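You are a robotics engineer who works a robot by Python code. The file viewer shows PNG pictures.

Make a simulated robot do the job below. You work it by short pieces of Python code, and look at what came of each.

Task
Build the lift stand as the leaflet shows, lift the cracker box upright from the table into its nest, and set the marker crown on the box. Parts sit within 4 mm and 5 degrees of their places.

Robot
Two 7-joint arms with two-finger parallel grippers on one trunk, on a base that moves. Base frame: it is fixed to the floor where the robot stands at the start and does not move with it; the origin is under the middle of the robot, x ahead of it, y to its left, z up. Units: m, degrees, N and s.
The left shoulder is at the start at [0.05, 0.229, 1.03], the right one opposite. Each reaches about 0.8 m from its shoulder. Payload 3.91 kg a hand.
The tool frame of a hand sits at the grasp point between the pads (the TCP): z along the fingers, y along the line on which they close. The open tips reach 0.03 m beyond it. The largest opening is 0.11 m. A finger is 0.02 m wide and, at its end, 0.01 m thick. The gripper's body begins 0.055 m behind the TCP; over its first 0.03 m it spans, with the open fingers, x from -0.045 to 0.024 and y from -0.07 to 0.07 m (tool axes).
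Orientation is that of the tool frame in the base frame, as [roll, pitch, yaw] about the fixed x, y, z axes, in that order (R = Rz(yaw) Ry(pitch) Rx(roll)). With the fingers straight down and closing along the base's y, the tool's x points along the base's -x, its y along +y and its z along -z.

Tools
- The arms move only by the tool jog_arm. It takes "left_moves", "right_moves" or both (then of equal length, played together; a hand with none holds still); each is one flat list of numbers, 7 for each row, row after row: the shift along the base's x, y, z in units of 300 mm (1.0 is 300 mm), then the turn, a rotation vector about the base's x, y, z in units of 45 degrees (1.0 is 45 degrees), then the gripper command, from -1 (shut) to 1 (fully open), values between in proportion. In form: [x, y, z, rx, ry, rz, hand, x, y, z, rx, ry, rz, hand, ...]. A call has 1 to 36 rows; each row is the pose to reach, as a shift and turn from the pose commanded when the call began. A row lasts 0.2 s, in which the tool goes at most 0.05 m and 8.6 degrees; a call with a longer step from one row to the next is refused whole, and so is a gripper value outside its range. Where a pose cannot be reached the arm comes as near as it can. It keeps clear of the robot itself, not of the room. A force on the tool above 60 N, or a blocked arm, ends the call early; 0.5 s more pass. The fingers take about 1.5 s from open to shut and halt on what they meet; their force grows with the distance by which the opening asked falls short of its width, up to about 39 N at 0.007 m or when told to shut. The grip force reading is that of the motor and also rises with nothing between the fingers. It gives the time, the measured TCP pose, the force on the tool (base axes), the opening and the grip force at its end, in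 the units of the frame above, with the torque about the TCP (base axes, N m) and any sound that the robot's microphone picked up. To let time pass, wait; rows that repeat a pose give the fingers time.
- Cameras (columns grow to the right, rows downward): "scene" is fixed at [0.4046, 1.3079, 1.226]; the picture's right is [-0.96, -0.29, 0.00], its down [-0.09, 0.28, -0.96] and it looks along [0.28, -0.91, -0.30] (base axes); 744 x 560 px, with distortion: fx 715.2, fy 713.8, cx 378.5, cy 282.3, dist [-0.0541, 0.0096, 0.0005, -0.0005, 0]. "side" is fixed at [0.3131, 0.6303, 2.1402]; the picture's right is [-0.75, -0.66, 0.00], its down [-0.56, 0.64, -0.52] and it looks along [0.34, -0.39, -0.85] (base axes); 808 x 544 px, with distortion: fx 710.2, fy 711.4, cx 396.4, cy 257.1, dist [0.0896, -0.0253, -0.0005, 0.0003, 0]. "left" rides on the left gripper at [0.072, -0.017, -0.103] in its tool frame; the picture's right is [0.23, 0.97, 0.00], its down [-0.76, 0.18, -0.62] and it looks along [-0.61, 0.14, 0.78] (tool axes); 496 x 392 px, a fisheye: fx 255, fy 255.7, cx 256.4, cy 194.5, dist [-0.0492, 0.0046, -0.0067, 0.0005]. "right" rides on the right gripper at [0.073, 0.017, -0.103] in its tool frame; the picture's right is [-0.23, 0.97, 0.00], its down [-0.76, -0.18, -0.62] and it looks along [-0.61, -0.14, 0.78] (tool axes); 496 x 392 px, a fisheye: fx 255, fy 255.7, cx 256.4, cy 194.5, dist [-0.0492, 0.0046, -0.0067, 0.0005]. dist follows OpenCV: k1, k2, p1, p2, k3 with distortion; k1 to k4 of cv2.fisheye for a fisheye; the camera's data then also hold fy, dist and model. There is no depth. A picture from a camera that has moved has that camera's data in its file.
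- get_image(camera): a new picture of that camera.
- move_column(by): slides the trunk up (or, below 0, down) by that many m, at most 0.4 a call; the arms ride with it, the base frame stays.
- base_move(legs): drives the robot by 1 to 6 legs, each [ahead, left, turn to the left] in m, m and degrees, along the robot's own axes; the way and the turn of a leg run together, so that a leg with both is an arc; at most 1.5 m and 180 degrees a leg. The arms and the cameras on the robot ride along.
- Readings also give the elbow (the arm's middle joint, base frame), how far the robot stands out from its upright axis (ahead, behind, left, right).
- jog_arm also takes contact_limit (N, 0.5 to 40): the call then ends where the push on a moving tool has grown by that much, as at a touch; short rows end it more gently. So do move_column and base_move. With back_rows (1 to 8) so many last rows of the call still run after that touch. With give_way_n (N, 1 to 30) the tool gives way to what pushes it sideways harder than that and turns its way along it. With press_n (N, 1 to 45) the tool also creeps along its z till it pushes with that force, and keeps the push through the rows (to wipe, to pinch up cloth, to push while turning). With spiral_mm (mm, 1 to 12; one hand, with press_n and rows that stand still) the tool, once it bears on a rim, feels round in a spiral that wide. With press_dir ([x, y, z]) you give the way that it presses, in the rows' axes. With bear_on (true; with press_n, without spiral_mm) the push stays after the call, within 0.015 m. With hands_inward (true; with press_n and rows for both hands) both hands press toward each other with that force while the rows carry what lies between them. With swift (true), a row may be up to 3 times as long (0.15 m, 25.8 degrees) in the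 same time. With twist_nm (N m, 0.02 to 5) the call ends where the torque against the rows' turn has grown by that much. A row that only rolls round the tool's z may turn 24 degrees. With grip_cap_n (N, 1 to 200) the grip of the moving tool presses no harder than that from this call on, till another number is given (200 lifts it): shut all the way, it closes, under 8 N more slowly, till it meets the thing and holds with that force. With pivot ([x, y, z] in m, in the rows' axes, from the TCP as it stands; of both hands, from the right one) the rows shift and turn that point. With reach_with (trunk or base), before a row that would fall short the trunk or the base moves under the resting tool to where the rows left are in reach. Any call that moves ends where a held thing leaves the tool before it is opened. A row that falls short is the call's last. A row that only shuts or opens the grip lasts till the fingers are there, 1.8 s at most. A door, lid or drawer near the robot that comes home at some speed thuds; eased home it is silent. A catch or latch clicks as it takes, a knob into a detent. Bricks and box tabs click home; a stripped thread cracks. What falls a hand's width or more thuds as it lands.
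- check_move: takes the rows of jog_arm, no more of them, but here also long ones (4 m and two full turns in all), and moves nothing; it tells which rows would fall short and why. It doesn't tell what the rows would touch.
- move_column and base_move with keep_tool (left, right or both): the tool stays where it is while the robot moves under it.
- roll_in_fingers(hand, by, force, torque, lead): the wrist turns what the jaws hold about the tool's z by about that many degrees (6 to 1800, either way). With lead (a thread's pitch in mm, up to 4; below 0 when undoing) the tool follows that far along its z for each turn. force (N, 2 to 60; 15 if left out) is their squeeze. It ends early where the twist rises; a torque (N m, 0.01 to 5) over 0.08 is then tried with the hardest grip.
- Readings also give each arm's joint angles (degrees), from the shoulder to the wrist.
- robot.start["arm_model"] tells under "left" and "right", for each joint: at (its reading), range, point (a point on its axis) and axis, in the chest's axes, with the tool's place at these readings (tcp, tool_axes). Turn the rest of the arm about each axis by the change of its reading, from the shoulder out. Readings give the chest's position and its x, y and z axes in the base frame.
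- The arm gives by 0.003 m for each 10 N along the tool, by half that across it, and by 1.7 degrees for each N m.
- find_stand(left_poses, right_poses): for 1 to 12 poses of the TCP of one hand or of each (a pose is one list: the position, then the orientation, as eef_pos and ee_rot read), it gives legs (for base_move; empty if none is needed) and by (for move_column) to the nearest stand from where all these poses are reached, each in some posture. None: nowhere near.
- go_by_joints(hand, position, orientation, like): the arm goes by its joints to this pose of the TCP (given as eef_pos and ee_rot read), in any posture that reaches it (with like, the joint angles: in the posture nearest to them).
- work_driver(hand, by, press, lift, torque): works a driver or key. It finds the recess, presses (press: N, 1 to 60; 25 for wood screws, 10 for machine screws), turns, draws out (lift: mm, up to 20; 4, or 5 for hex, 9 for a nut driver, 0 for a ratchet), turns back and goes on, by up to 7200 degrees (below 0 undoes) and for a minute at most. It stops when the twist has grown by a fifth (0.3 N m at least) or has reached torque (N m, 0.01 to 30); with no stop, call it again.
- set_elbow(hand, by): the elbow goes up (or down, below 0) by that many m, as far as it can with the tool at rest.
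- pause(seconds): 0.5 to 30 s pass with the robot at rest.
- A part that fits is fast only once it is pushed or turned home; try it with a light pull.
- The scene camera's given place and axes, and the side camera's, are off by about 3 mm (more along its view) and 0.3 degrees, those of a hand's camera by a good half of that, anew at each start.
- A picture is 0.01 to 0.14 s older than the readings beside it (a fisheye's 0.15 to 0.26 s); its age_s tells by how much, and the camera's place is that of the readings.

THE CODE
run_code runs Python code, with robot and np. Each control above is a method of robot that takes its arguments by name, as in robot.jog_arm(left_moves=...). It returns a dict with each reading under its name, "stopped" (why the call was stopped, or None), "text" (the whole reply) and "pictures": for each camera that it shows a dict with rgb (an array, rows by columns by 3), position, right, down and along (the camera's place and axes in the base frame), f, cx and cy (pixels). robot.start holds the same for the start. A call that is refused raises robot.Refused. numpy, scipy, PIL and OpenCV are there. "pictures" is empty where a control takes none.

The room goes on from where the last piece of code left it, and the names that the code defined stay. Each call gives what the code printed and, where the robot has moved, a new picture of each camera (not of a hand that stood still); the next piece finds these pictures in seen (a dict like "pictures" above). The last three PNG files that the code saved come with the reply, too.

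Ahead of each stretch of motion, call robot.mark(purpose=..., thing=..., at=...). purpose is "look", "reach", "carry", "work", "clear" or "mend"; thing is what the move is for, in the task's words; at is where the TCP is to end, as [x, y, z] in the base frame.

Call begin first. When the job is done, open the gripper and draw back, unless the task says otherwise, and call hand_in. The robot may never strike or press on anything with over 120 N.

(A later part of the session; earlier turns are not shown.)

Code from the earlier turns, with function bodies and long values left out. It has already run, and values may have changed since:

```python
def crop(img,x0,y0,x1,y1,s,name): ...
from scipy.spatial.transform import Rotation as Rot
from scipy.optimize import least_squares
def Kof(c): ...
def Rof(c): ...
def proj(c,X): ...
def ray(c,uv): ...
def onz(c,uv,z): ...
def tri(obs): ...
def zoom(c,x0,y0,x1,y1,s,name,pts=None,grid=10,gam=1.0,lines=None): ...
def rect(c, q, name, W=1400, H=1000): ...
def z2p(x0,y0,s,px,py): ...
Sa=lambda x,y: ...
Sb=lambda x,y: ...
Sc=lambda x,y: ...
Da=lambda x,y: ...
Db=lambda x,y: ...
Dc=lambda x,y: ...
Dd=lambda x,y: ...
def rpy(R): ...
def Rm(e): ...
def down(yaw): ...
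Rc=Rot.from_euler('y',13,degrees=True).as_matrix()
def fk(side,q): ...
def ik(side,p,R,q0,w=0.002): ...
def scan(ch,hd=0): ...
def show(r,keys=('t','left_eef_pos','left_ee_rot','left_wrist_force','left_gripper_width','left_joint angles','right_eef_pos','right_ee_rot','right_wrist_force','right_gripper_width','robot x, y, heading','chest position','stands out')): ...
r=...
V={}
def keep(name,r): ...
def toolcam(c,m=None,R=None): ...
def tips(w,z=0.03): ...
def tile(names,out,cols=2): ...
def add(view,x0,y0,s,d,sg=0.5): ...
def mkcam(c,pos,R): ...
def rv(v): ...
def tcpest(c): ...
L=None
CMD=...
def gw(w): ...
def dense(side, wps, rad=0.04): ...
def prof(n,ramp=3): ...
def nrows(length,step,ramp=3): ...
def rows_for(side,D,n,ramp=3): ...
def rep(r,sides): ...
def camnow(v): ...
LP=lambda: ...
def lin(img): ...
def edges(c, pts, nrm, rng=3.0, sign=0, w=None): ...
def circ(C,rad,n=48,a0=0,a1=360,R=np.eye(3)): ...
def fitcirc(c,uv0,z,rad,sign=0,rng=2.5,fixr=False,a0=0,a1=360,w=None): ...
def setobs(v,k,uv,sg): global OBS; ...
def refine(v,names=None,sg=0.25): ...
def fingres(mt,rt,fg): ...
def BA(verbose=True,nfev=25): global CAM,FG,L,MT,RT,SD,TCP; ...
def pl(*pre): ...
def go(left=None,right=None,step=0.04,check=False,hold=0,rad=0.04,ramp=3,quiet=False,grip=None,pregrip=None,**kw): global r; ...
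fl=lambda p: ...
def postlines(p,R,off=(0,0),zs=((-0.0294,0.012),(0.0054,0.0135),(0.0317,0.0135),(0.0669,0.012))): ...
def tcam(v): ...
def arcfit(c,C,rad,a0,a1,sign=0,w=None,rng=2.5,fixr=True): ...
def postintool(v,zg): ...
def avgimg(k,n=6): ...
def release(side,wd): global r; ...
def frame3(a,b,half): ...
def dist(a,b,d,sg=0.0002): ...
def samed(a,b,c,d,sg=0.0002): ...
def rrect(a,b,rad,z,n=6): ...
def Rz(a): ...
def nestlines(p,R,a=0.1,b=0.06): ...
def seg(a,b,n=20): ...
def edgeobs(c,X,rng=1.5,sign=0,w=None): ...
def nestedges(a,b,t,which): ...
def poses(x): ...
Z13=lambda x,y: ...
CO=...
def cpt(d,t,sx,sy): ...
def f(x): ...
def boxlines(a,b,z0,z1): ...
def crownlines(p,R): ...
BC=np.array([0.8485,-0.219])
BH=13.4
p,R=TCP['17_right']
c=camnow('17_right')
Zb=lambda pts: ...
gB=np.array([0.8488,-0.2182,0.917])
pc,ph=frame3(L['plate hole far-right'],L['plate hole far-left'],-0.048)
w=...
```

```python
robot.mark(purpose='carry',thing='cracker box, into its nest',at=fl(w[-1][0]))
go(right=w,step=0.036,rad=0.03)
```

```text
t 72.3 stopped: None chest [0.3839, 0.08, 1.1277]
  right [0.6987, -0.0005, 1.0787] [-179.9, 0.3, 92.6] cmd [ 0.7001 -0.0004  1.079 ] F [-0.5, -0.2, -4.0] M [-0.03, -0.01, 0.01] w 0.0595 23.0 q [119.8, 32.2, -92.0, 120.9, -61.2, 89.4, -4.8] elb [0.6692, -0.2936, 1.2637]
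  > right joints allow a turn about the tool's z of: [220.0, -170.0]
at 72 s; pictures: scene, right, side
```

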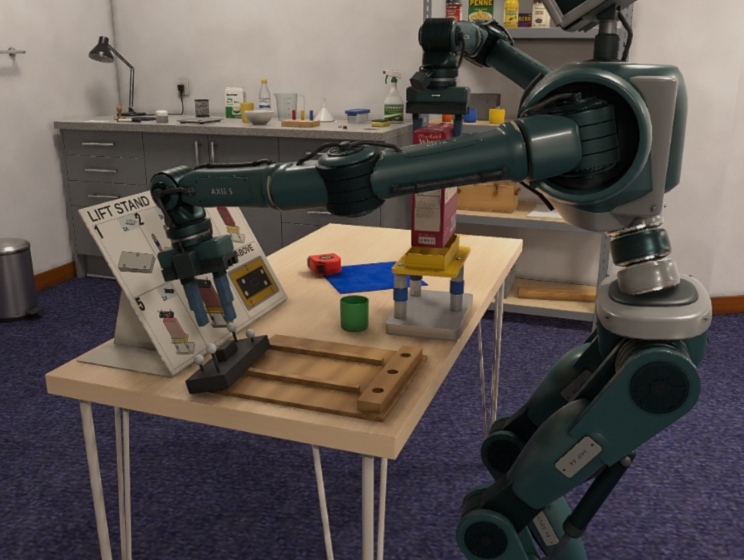

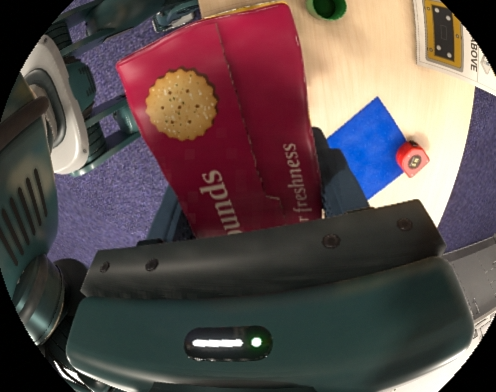

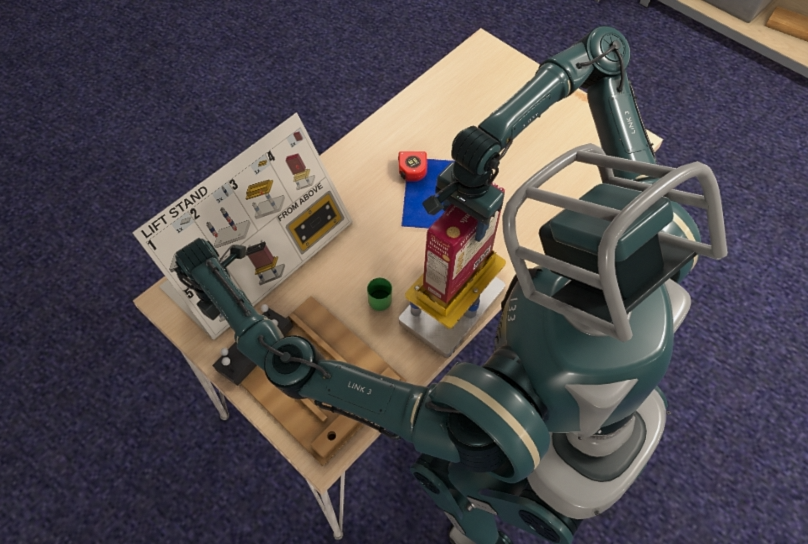

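```python
keep('19',r)
for k in('right','scene','side'): V['19_'+k]['rgb']=avgimg(k,5)['rgb']
p18,R18=tcpest(V['18_right']); p19,R19=tcpest(V['19_right']); print(p18,rpy(R18),p19,rpy(R19))
B0=(np.array([0.8488,-0.2182,0.737]),Rz(13.4)); BT=(R18.T@(B0[0]-p18),R18.T@B0[1]); B1=(p19+R19@BT[0],R19@BT[1]); print(B1[0],rpy(B1[1]))
bl=lambda p,R:[m@R.T+p for m in boxlines(0.079,0.029,0,0.207)]
ideal=(np.r_[pc,B1[0][2]],Rz(ph))
zoom(camnow('19_scene'),385,175,480,290,9,'t1.png',lines=bl(*ideal)); zoom(camnow('19_side'),400,195,515,330,8,'t2.png',lines=bl(*ideal)); tile(['t1.png','t2.png'],'a.png')
zoom(camnow('0_scene'),345,180,440,295,9,'t1.png',lines=bl(*B0)); zoom(camnow('0_side'),410,115,525,250,8,'t2.png',lines=bl(*B0)); tile(['t1.png','t2.png'],'b.png')
```

```text
[ 0.8482 -0.2185  0.9172] [np.float64(-179.83), np.float64(0.29), np.float64(-166.64)] [0.699  0.0002 1.0778] [np.float64(-179.96), np.float64(0.26), np.float64(92.55)]
[ 0.6996 -0.0003  0.8976] [np.float64(0.13), np.float64(0.03), np.float64(-87.41)]
at 72 s; pictures: a.png, b.png
```

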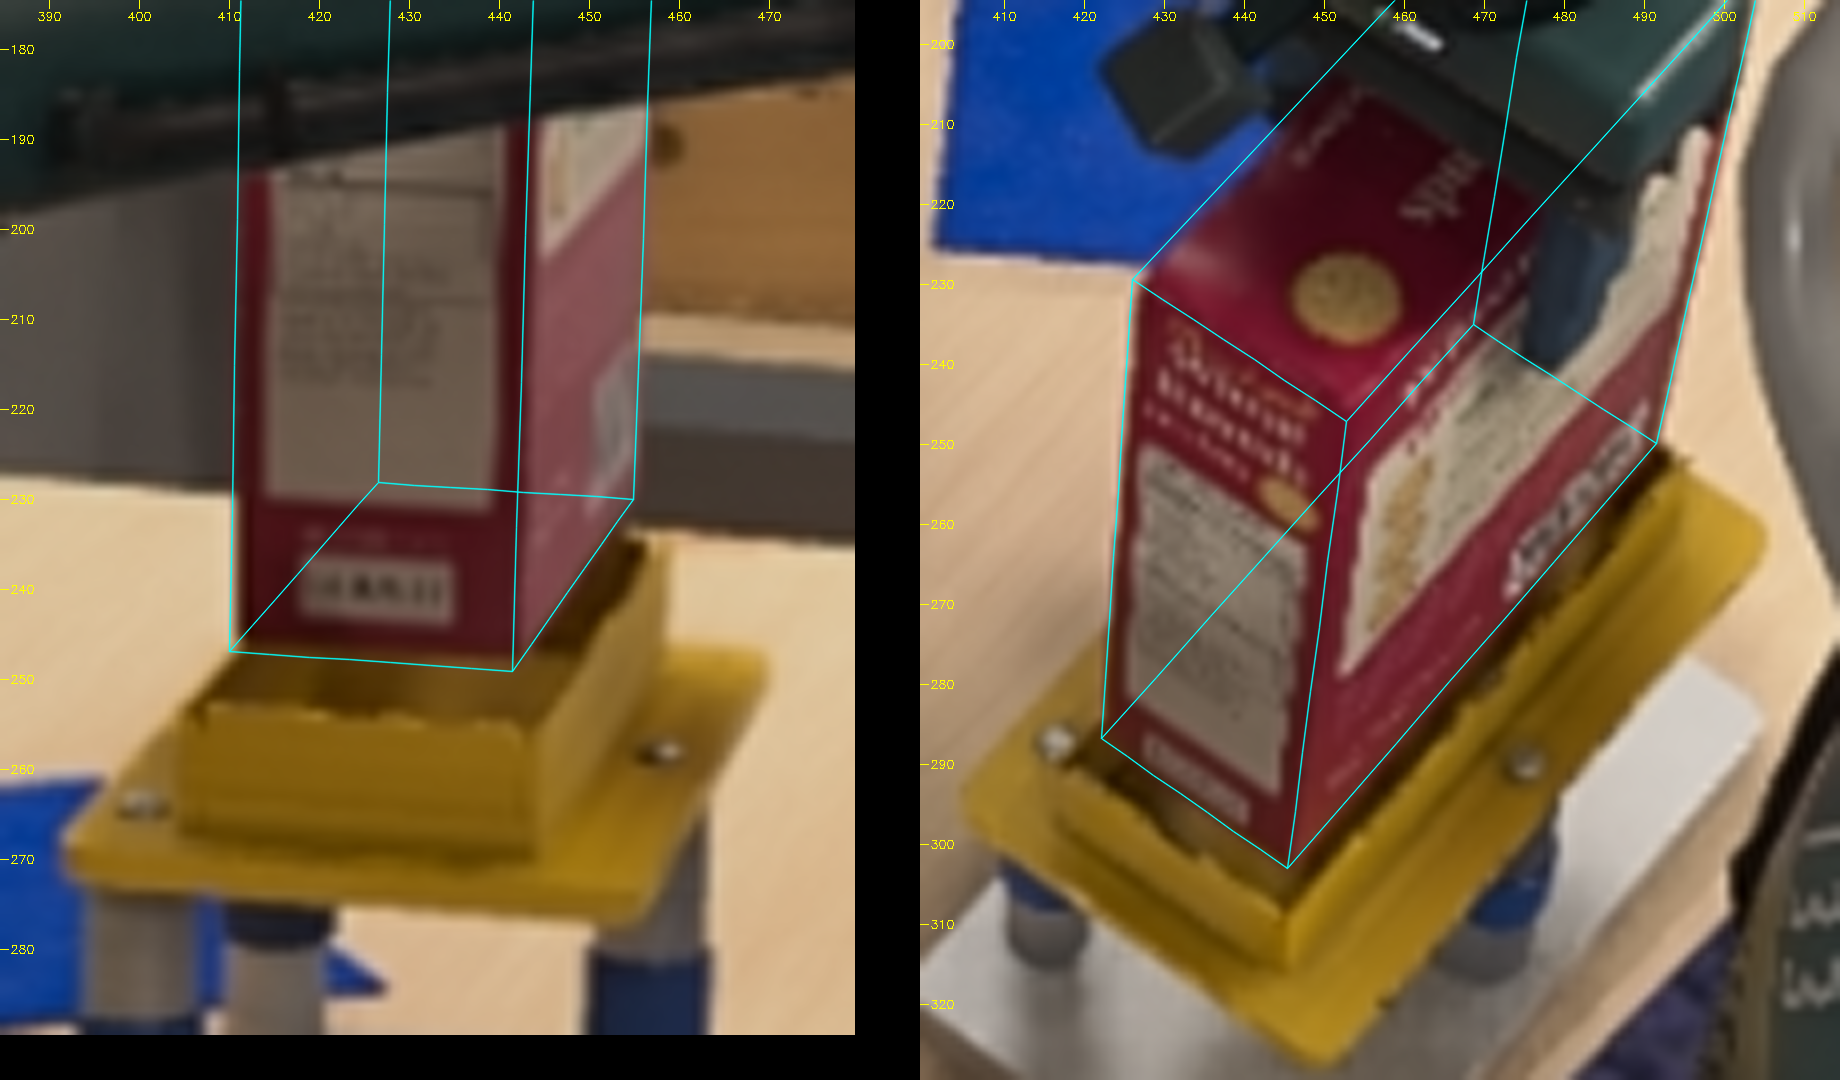

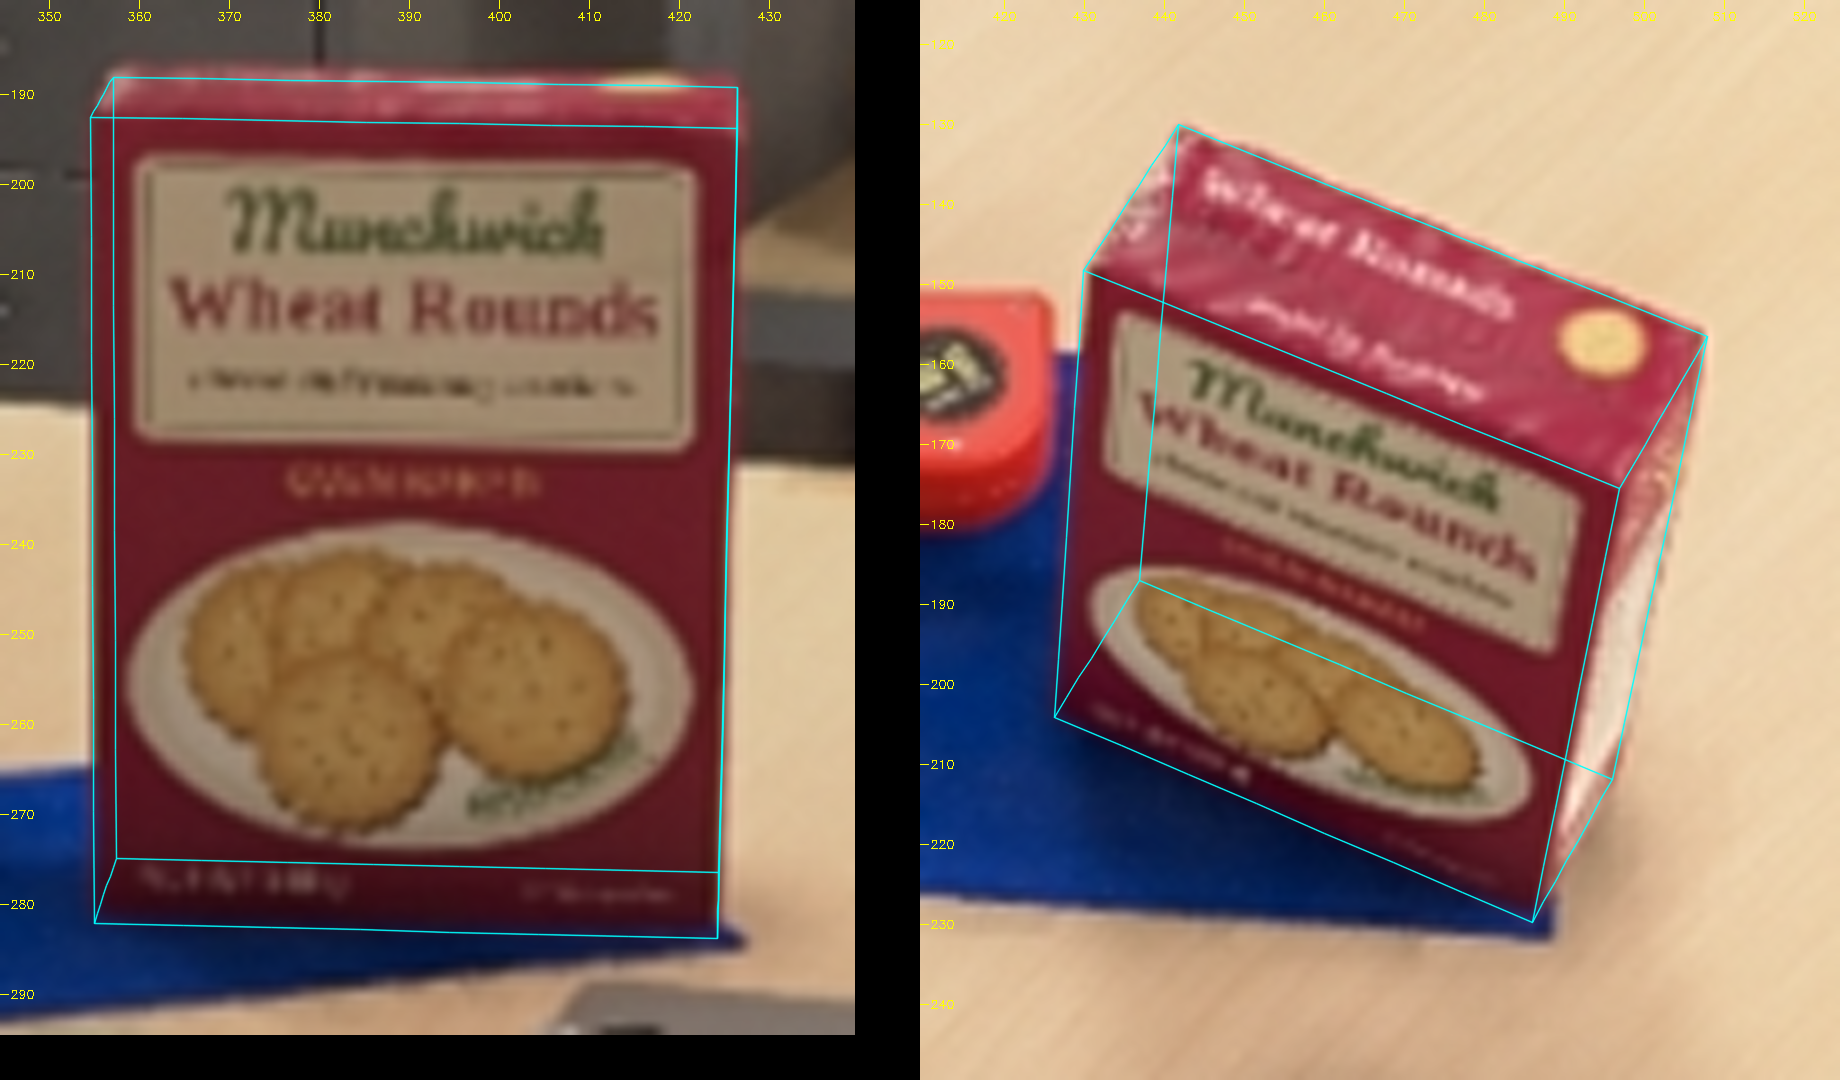

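```python
p0=CMD['right'][0].copy(); d=np.array([0.0007,0,0])
robot.mark(purpose='carry',thing='cracker box, into its nest',at=fl(p0+d+[0,0,-0.037]))
go(right=[(p0+d+[0,0,-0.007],None,None),(p0+d+[0,0,-0.042],None,None)],step=0.005,ramp=1,rad=0.004,contact_limit=8)
```

```text
t 74.6 stopped: None chest [0.3837, 0.08, 1.1278]
  right [0.7002, -0.0013, 1.0386] [-179.8, 0.3, 92.6] cmd [ 0.7008 -0.0004  1.037 ] F [0.3, -0.4, 0.6] M [-0.05, 0.06, 0.0] w 0.0595 23.1 q [115.7, 32.3, -95.2, 123.9, -67.0, 85.7, -3.1] elb [0.681, -0.2977, 1.2458]
  > right joints allow a turn about the tool's z of: [220.0, -170.0]
at 75 s; pictures: scene, right, side
```

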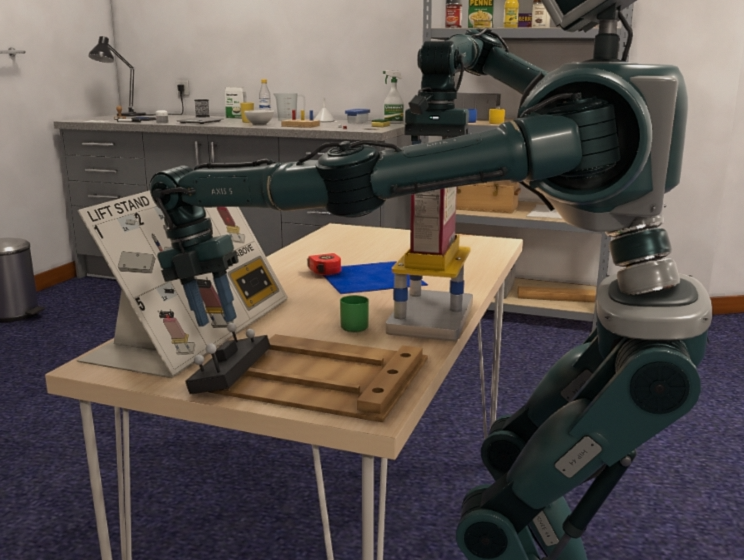

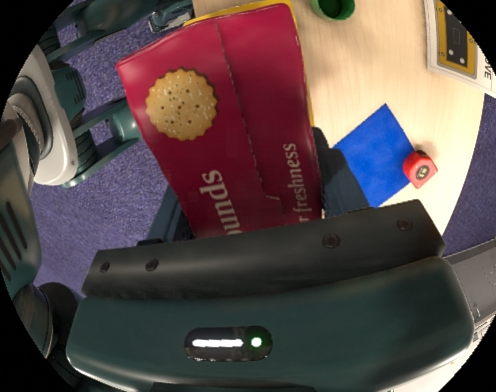

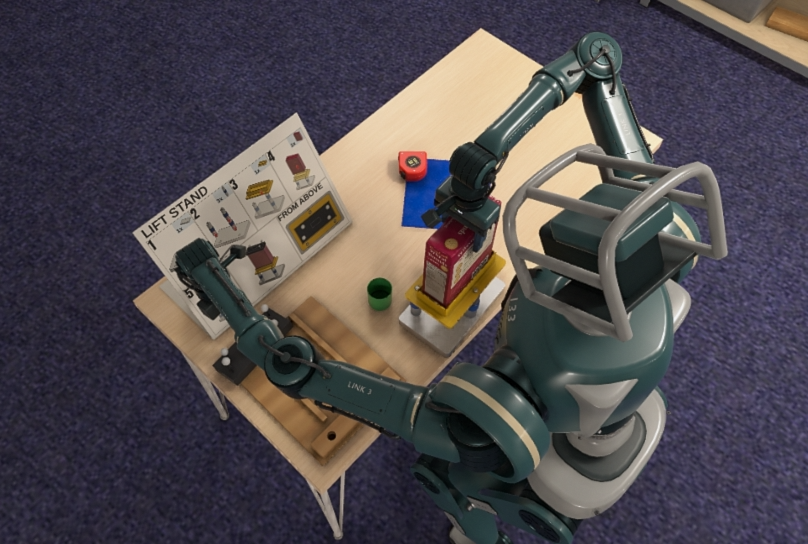

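```python
keep('20',r)
c=camnow('17_left')
zoom(c,195,0,340,215,6,'a.png',gam=0.5)
```

```text
at 75 s; pictures: a.png
```

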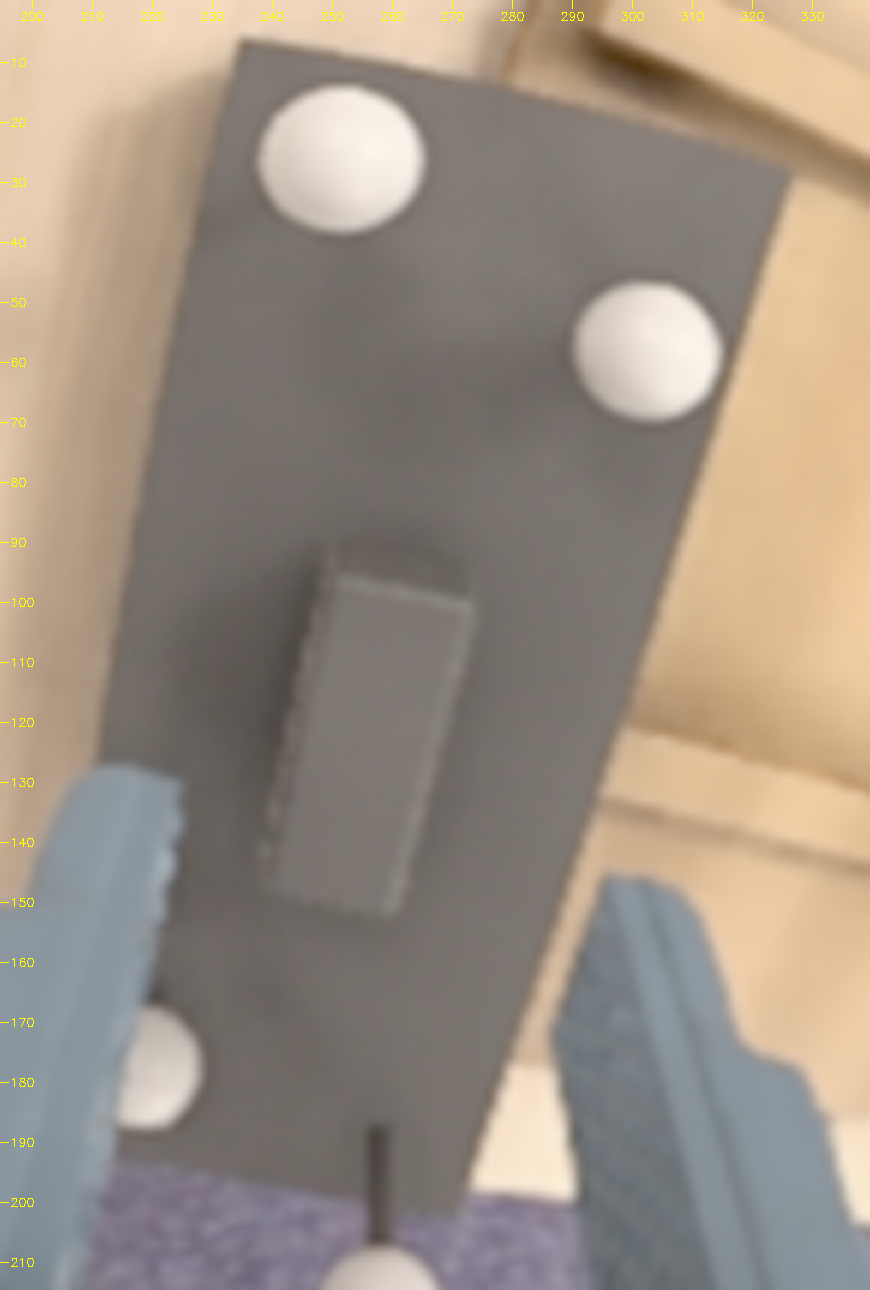

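```python
Z17=lambda x,y:z2p(195,0,6,x,y)
CO+=[('17_left','T',1,1,Z17(241,37)),('17_left','T',1,-1,Z17(794,176)),('17_left','T',-1,-1,Z17(462,1224)),('17_left','H',1,1,Z17(324,572)),('17_left','H',1,-1,Z17(478,600)),('17_left','H',-1,-1,Z17(401,920)),('17_left','H',-1,1,Z17(258,893))]*2
def f(x):
    R=rv(x[3:6]/100)@Rc@Rz(-87); p=x[:3]/1000
    return np.concatenate([(proj(camnow(v),p+R@cpt(x[6:]/1000,t,sx,sy))[0]-uv)*(1 if 'left' in v else 0.7) for v,t,sx,sy,uv in CO])
s=least_squares(f,np.r_[950,360,765,0,0,0,84,35,20,22,9,16],loss='soft_l1',f_scale=0.6); x=s.x
CP=x[:3]/1000; CR=rv(x[3:6]/100)@Rc@Rz(-87); CD=x[6:]/1000; print(CP,rpy(CR),CD,s.fun.std(),CR[:,2])
BALL={k:CR.T@(L[k]-CP) for k in('ball FL','ball FR','ball NL','ball NR')}; print(BALL)
RC=CR@Rm([180,0,0]); gC=CP+CR[:,2]*0.033; print(gC,rpy(RC))
CMD['left'][0]=TCP['17_left'][0].copy(); CMD['left'][1]=TCP['17_left'][1].copy()
p0=CMD['right'][0].copy()
wr=[(np.r_[p0[:2],1.135],None,None),([0.74,-0.32,1.12],down(125),None)]
wl=[(gC+CR[:,2]*0.035,RC,None),(gC,RC,None)]
CMD['right'][2]=gw(0.09)
go(left=wl,right=wr,check=True)
```

```text
[0.9526 0.3605 0.7666] [np.float64(-16.15), np.float64(0.35), np.float64(-86.38)] [0.084  0.0342 0.0223 0.0216 0.0088 0.0195] 0.5776240933318566 [0.278  0.0117 0.9605]
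{'ball FL': array([-0.0514,  0.0194,  0.0191]), 'ball FR': array([0.0701, 0.0175, 0.0279]), 'ball NL': array([-0.07  , -0.0184,  0.0385]), 'ball NR': array([ 0.0561, -0.0204,  0.0152])}
[0.9618 0.3609 0.7983] [np.float64(163.85), np.float64(0.35), np.float64(-86.38)]
14 rows; every row is in reach
at 75 s; pictures: scene, side
```

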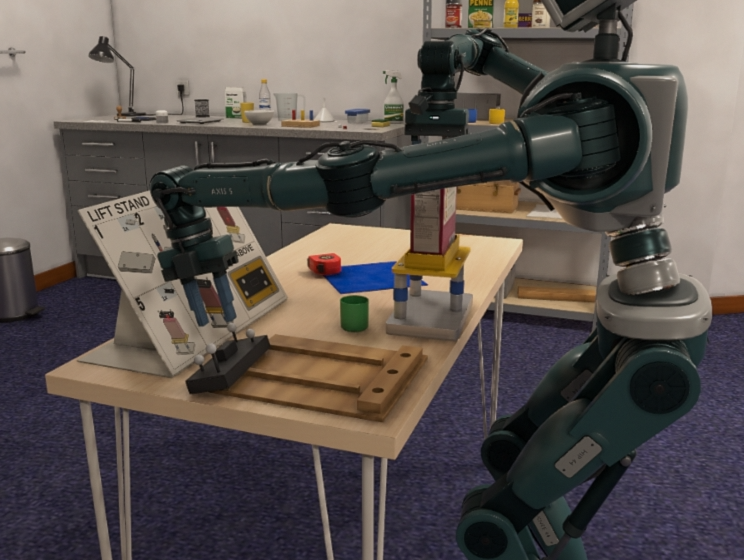

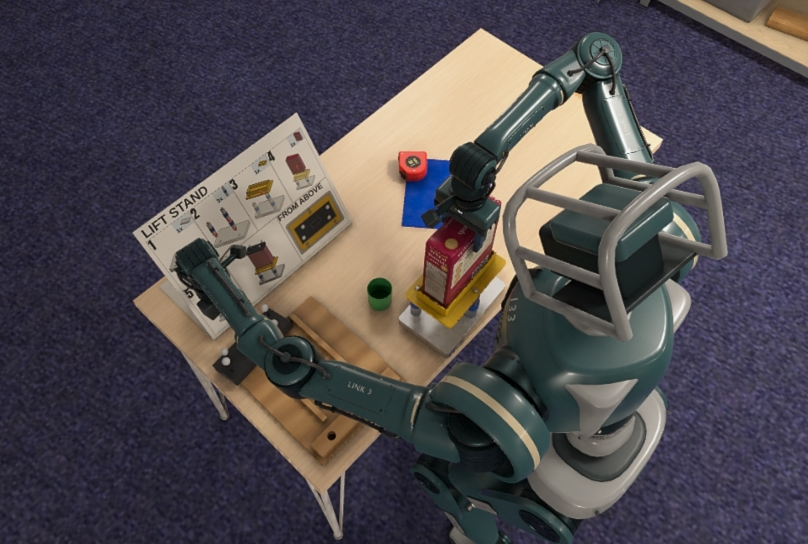

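```python
RC=Rm([164.9,0.1,-86.45]); nz=-RC[:,2]; gC=CP+nz*0.0332; print(gC)
wl=[(gC+nz*0.035,RC,None),(gC,RC,None)]
robot.mark(purpose='clear',thing='cracker box',at=fl(wr[-1][0]))
release('right',0.09)
robot.mark(purpose='reach',thing='marker crown (the right hand draws back from the box)',at=fl(gC))
go(left=wl,right=wr,step=0.04,rad=0.03)
if r['stopped'] is None and np.linalg.norm(r['left_wrist_force'])<5:
    r=robot.jog_arm(left_moves=[0,0,0,0,0,0,-1]); CMD['left'][2]=-1; rep(r,['left'])
```

```text
[0.9612 0.361  0.7987]
released 0.0903 [-0.6, 0.0, -0.1] None
t 79.1 stopped: None chest [0.3848, 0.0793, 1.1244]
  left [0.961, 0.3621, 0.7985] [164.8, 0.1, -86.2] cmd [0.9612 0.361  0.7987] F [0.3, 0.3, -0.3] M [-0.01, 0.03, -0.02] w 0.04 0.0 q [72.5, 21.2, -77.4, 32.6, 79.9, -94.3, 104.7] elb [0.719, 0.4039, 1.0385]
  right [0.7376, -0.3208, 1.1193] [-179.8, 0.3, 125.0] cmd [ 0.74 -0.32  1.12] F [0.2, 0.6, 0.0] M [-0.01, -0.01, 0.0] w 0.0903 0.2 q [128.6, 77.6, -98.4, 107.1, -72.8, 115.4, -92.4] elb [0.5001, -0.4468, 1.1731]
  > left joints allow a turn about the tool's z of: [270.0, -70.0]
  > right joints allow a turn about the tool's z of: [260.0, -80.0]
t 79.8 stopped: None chest [0.3848, 0.0793, 1.1244]
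  left [0.9611, 0.3619, 0.7983] [164.8, 0.0, -86.2] cmd [0.9612 0.361  0.7987] F [0.4, 0.6, -0.4] M [0.0, -0.01, 0.0] w 0.0171 39.2 q [72.5, 21.1, -77.4, 32.4, 79.9, -94.3, 104.6] elb [0.7223, 0.4009, 1.0384]
  > left joints allow a turn about the tool's z of: [270.0, -70.0]
at 80 s; pictures: scene, right, left, side
```

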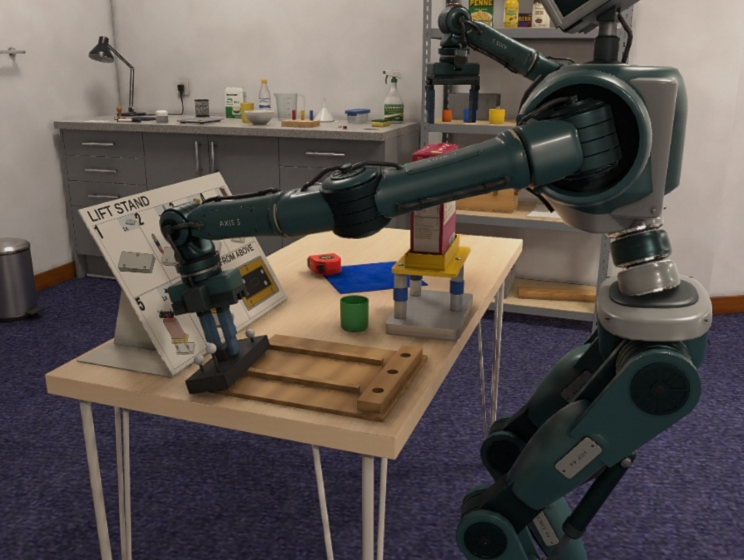

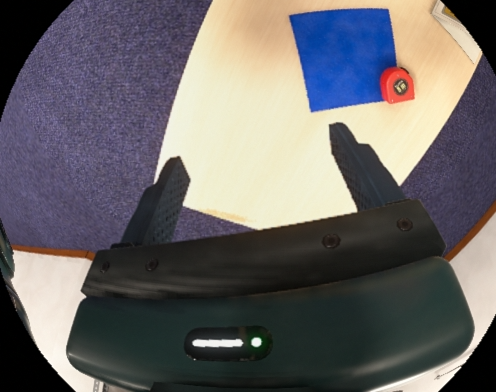

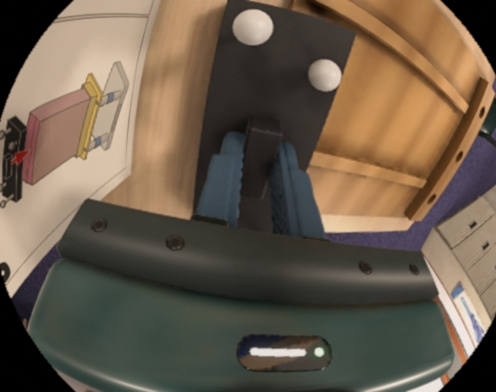

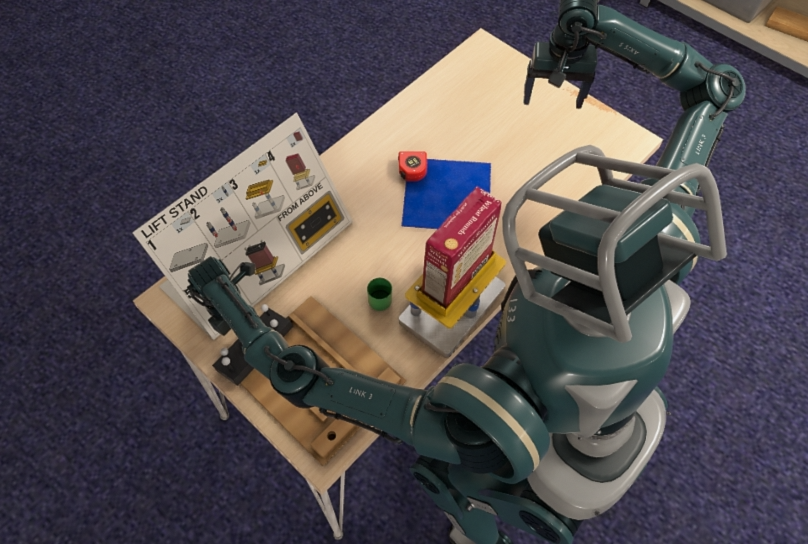

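```python
keep('21',r)
for k in('left','scene','side'): V['21_'+k]['rgb']=avgimg(k,5)['rgb']
p20,R20=tcpest(V['20_right']); B2=(p20+R20@BT[0],R20@BT[1]); print(B2[0],rpy(B2[1]))
BF=(np.r_[pc,0.8595],Rz(ph))
zoom(camnow('21_scene'),385,135,480,280,7,'t1.png',lines=bl(*BF)); zoom(camnow('21_side'),400,180,515,320,8,'t2.png',lines=bl(*BF)); tile(['t1.png','t2.png'],'a.png')
p21,R21=tcpest(V['21_left']); CT=(R21.T@(CP-p21),R21.T@CR); print(CT[0],rpy(CT[1]))
zoom(tcam('21_left'),180,0,370,240,5,'b.png',lines=crownlines(np.array([0,0,0.0332]),Rm([180,0,0])),gam=0.6,pts=[np.array([0,0,0.0332])+Rm([180,0,0])@b for b in BALL.values()])
RF=down(ph)
def mixR(yaw,tilt): return Rot.from_euler('y',tilt,degrees=True).as_matrix()@down(yaw)
w=[(gC+nz*0.03,None,None),([0.93,0.345,0.90],mixR(258,8),None),([0.84,0.24,1.07],down(190),None),([0.76,0.11,1.155],down(130),None),(np.r_[pc,1.157],RF,None),(np.r_[pc,1.136],RF,None)]
go(left=w,step=0.043,rad=0.03,check=True)
```

```text
[ 0.7006 -0.0008  0.8581] [np.float64(0.11), np.float64(0.07), np.float64(-87.3)]
[ 0.     -0.0001  0.0326] [np.float64(179.02), np.float64(-0.31), np.float64(0.11)]
29 rows; every row is in reach
at 80 s; pictures: scene, side, a.png, b.png
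```

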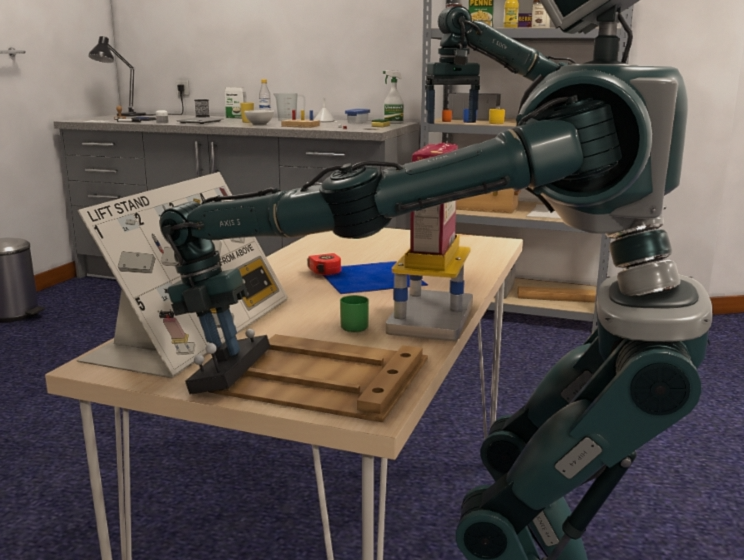

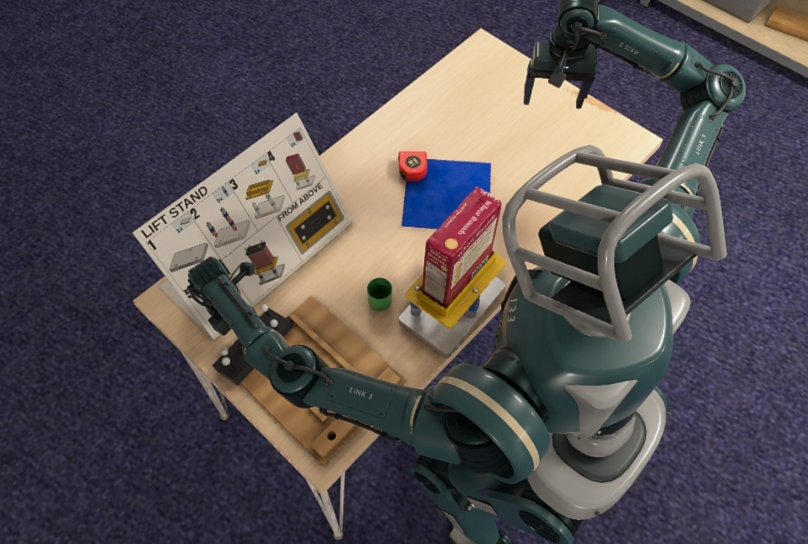

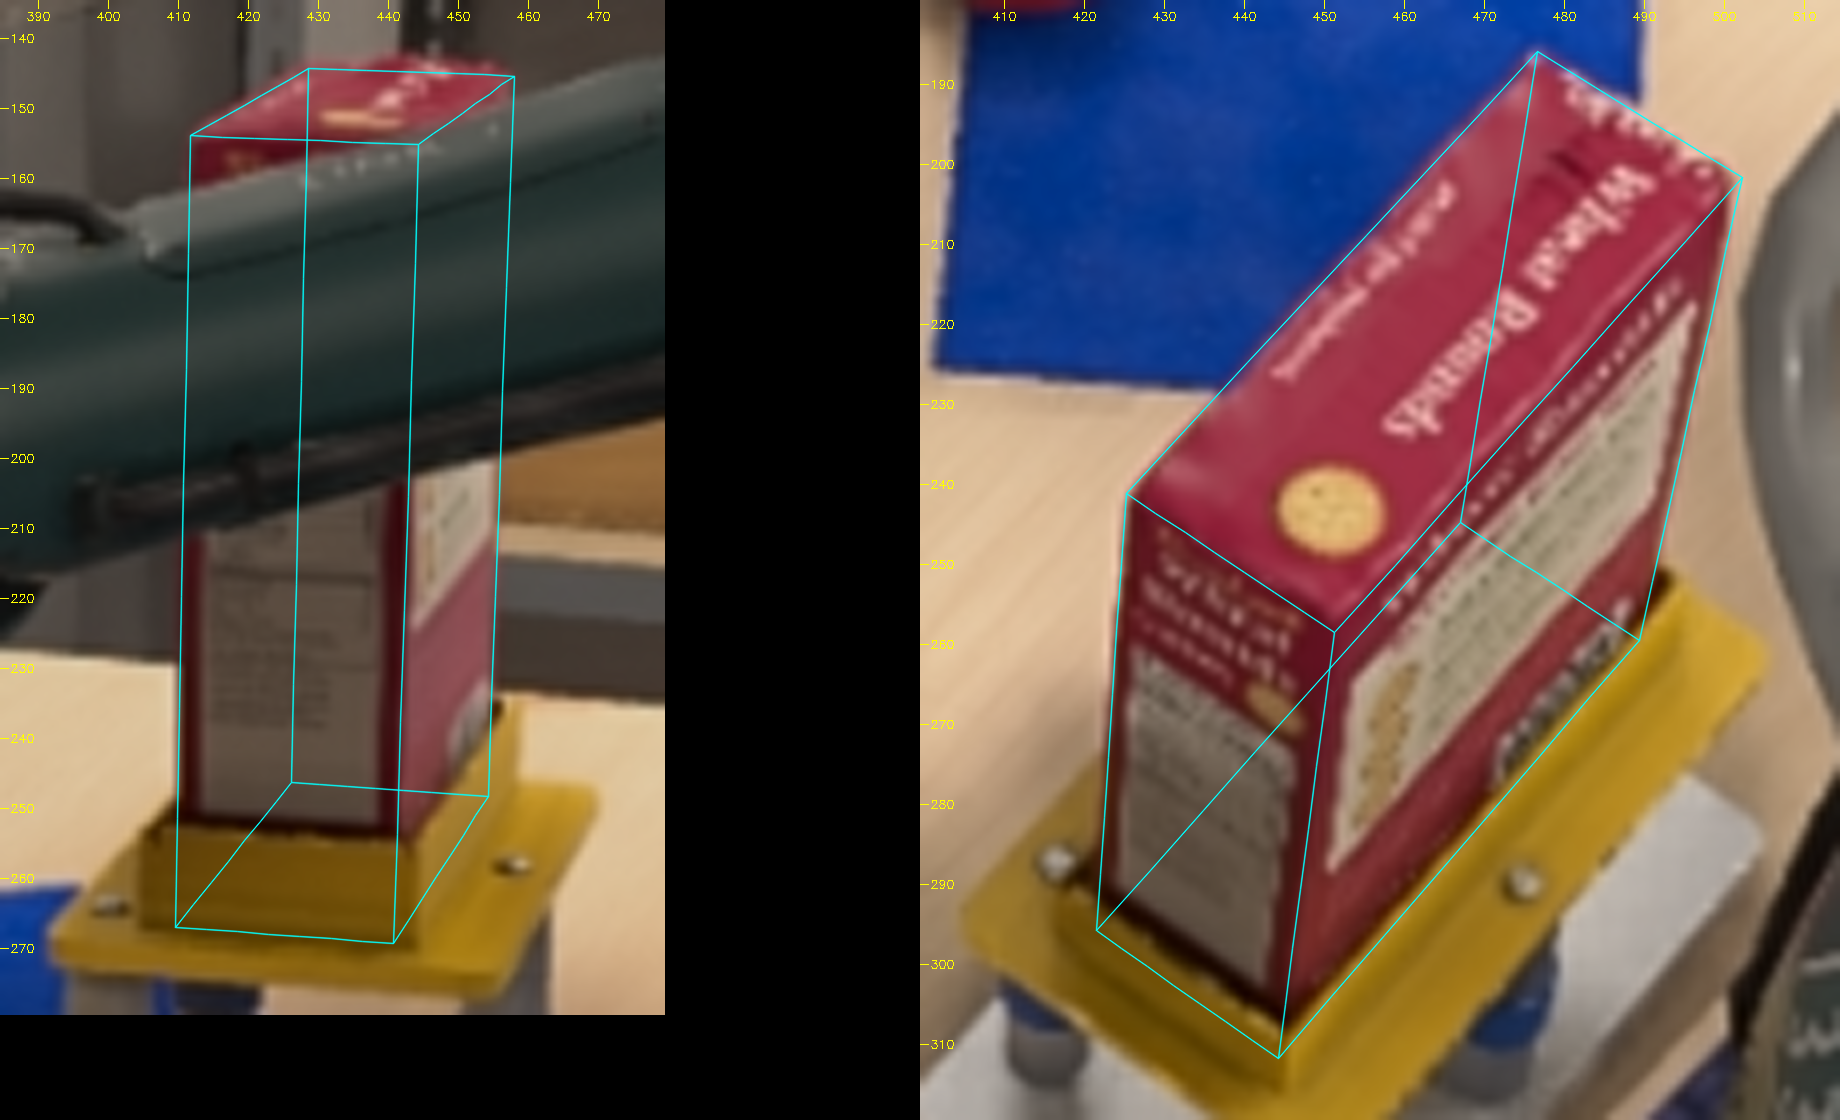

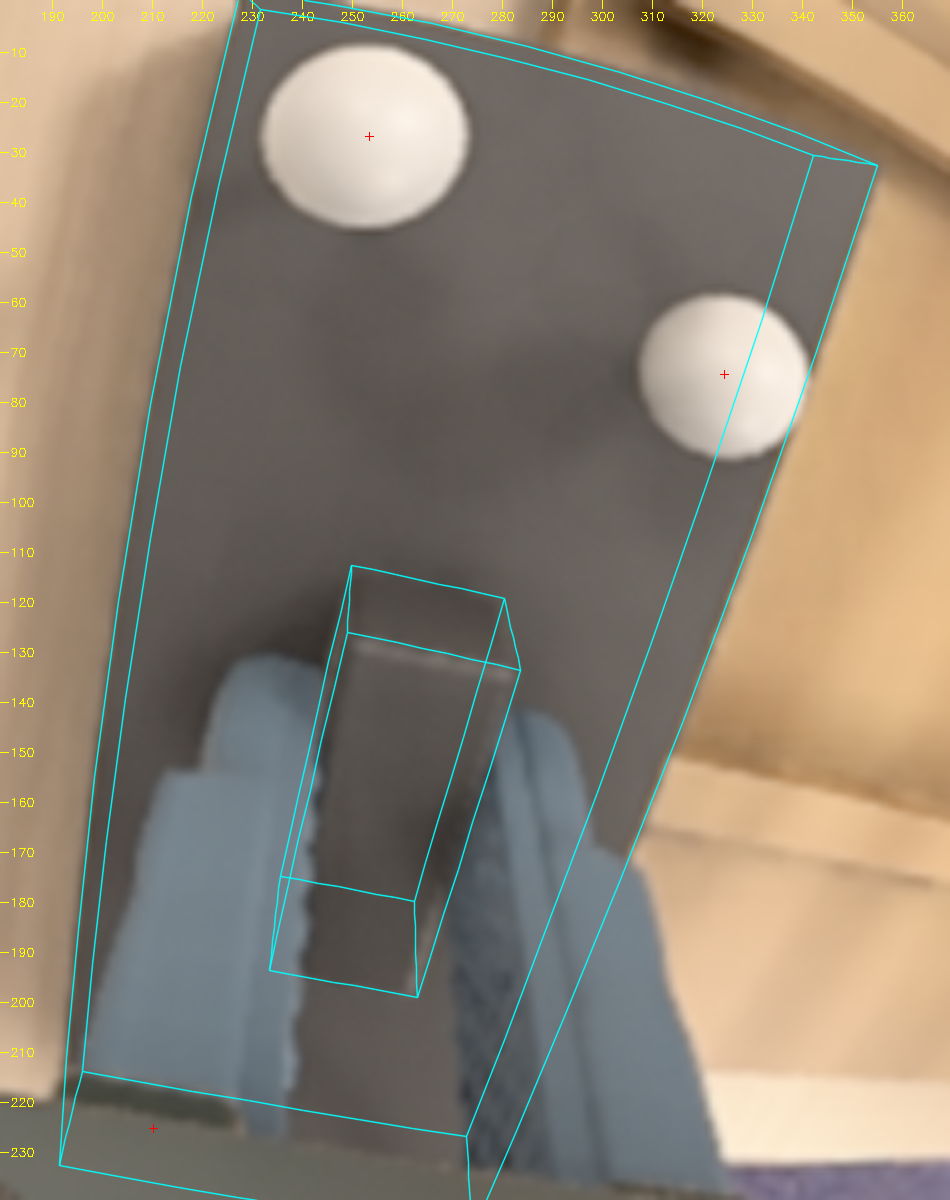

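```python
robot.mark(purpose='carry',thing='marker crown, onto the box',at=fl(w[-1][0]))
go(left=w,step=0.043,rad=0.03)
```

```text
t 86.2 stopped: None chest [0.3844, 0.0795, 1.128]
  left [0.6996, -0.0019, 1.1357] [179.8, 0.1, 92.5] cmd [ 0.7001 -0.0004  1.136 ] F [0.4, -0.3, -2.1] M [-0.03, -0.01, 0.03] w 0.0171 38.6 q [115.7, 1.1, -78.8, 92.3, 116.4, -99.5, 8.6] elb [0.7104, 0.2977, 1.2688]
  > left joints allow a turn about the tool's z of: [180.0, -190.0]
at 86 s; pictures: scene, left, side
```

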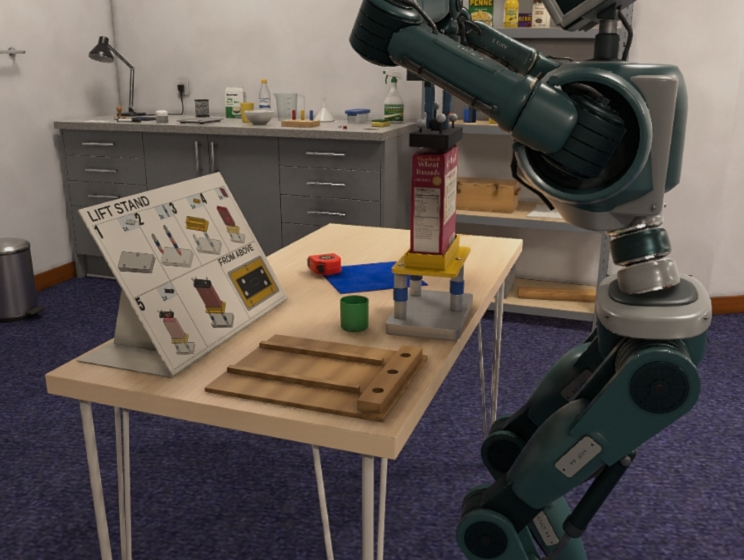

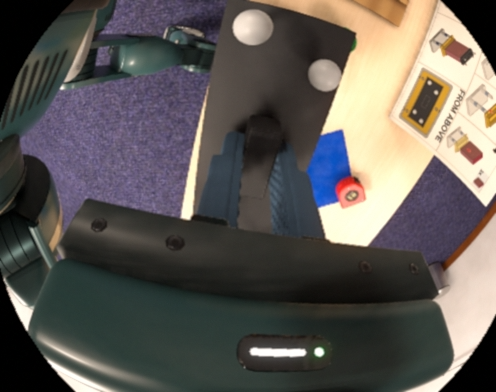

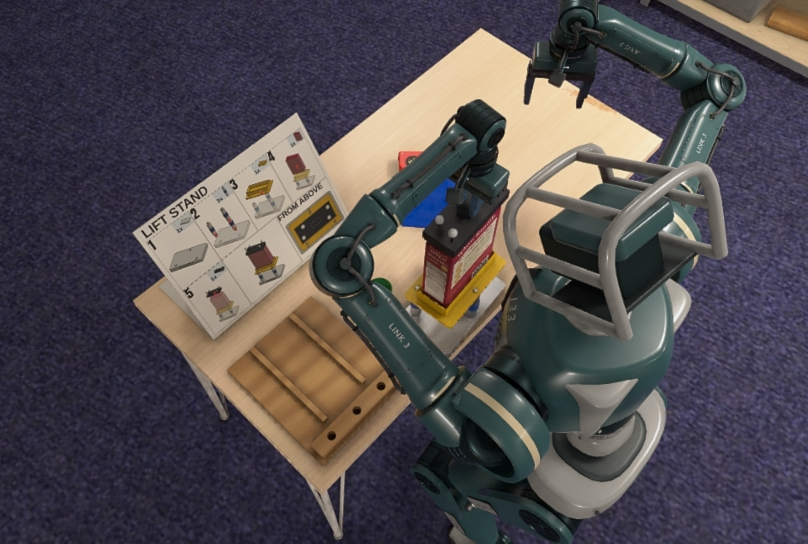

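```python
keep('22',r)
for k in('left','scene','side'): V['22_'+k]['rgb']=avgimg(k,6)['rgb']
p22,R22=tcpest(V['22_left']); print(p22,rpy(R22))
C1=(p22+R22@[0,0,0.0332],R22@Rm([180,0,0])); print(C1[0])
CI=(np.r_[pc,C1[0][2]],Rz(ph))
ln=lambda C:[m@C[1].T+C[0] for m in boxlines(CD[0],CD[1],-CD[2],0)]
bp=lambda C:[C[0]+C[1]@b for b in BALL.values()]
zoom(camnow('22_scene'),395,100,480,180,11,'t1.png',lines=ln(CI),pts=bp(CI),gam=0.6); zoom(camnow('22_side'),415,180,510,275,9,'t2.png',lines=ln(CI),pts=bp(CI),gam=0.6); tile(['t1.png','t2.png'],'a.png')
zoom(camnow('22_scene'),395,100,480,180,11,'t1.png',lines=bl(*BF),gam=0.6); zoom(camnow('22_side'),415,180,510,275,9,'t2.png',gam=0.6); tile(['t1.png','t2.png'],'b.png')
```

```text
[ 0.6999 -0.0019  1.1361] [np.float64(179.77), np.float64(0.08), np.float64(92.5)]
[ 0.7001 -0.0019  1.1029]
at 86 s; pictures: a.png, b.png
```

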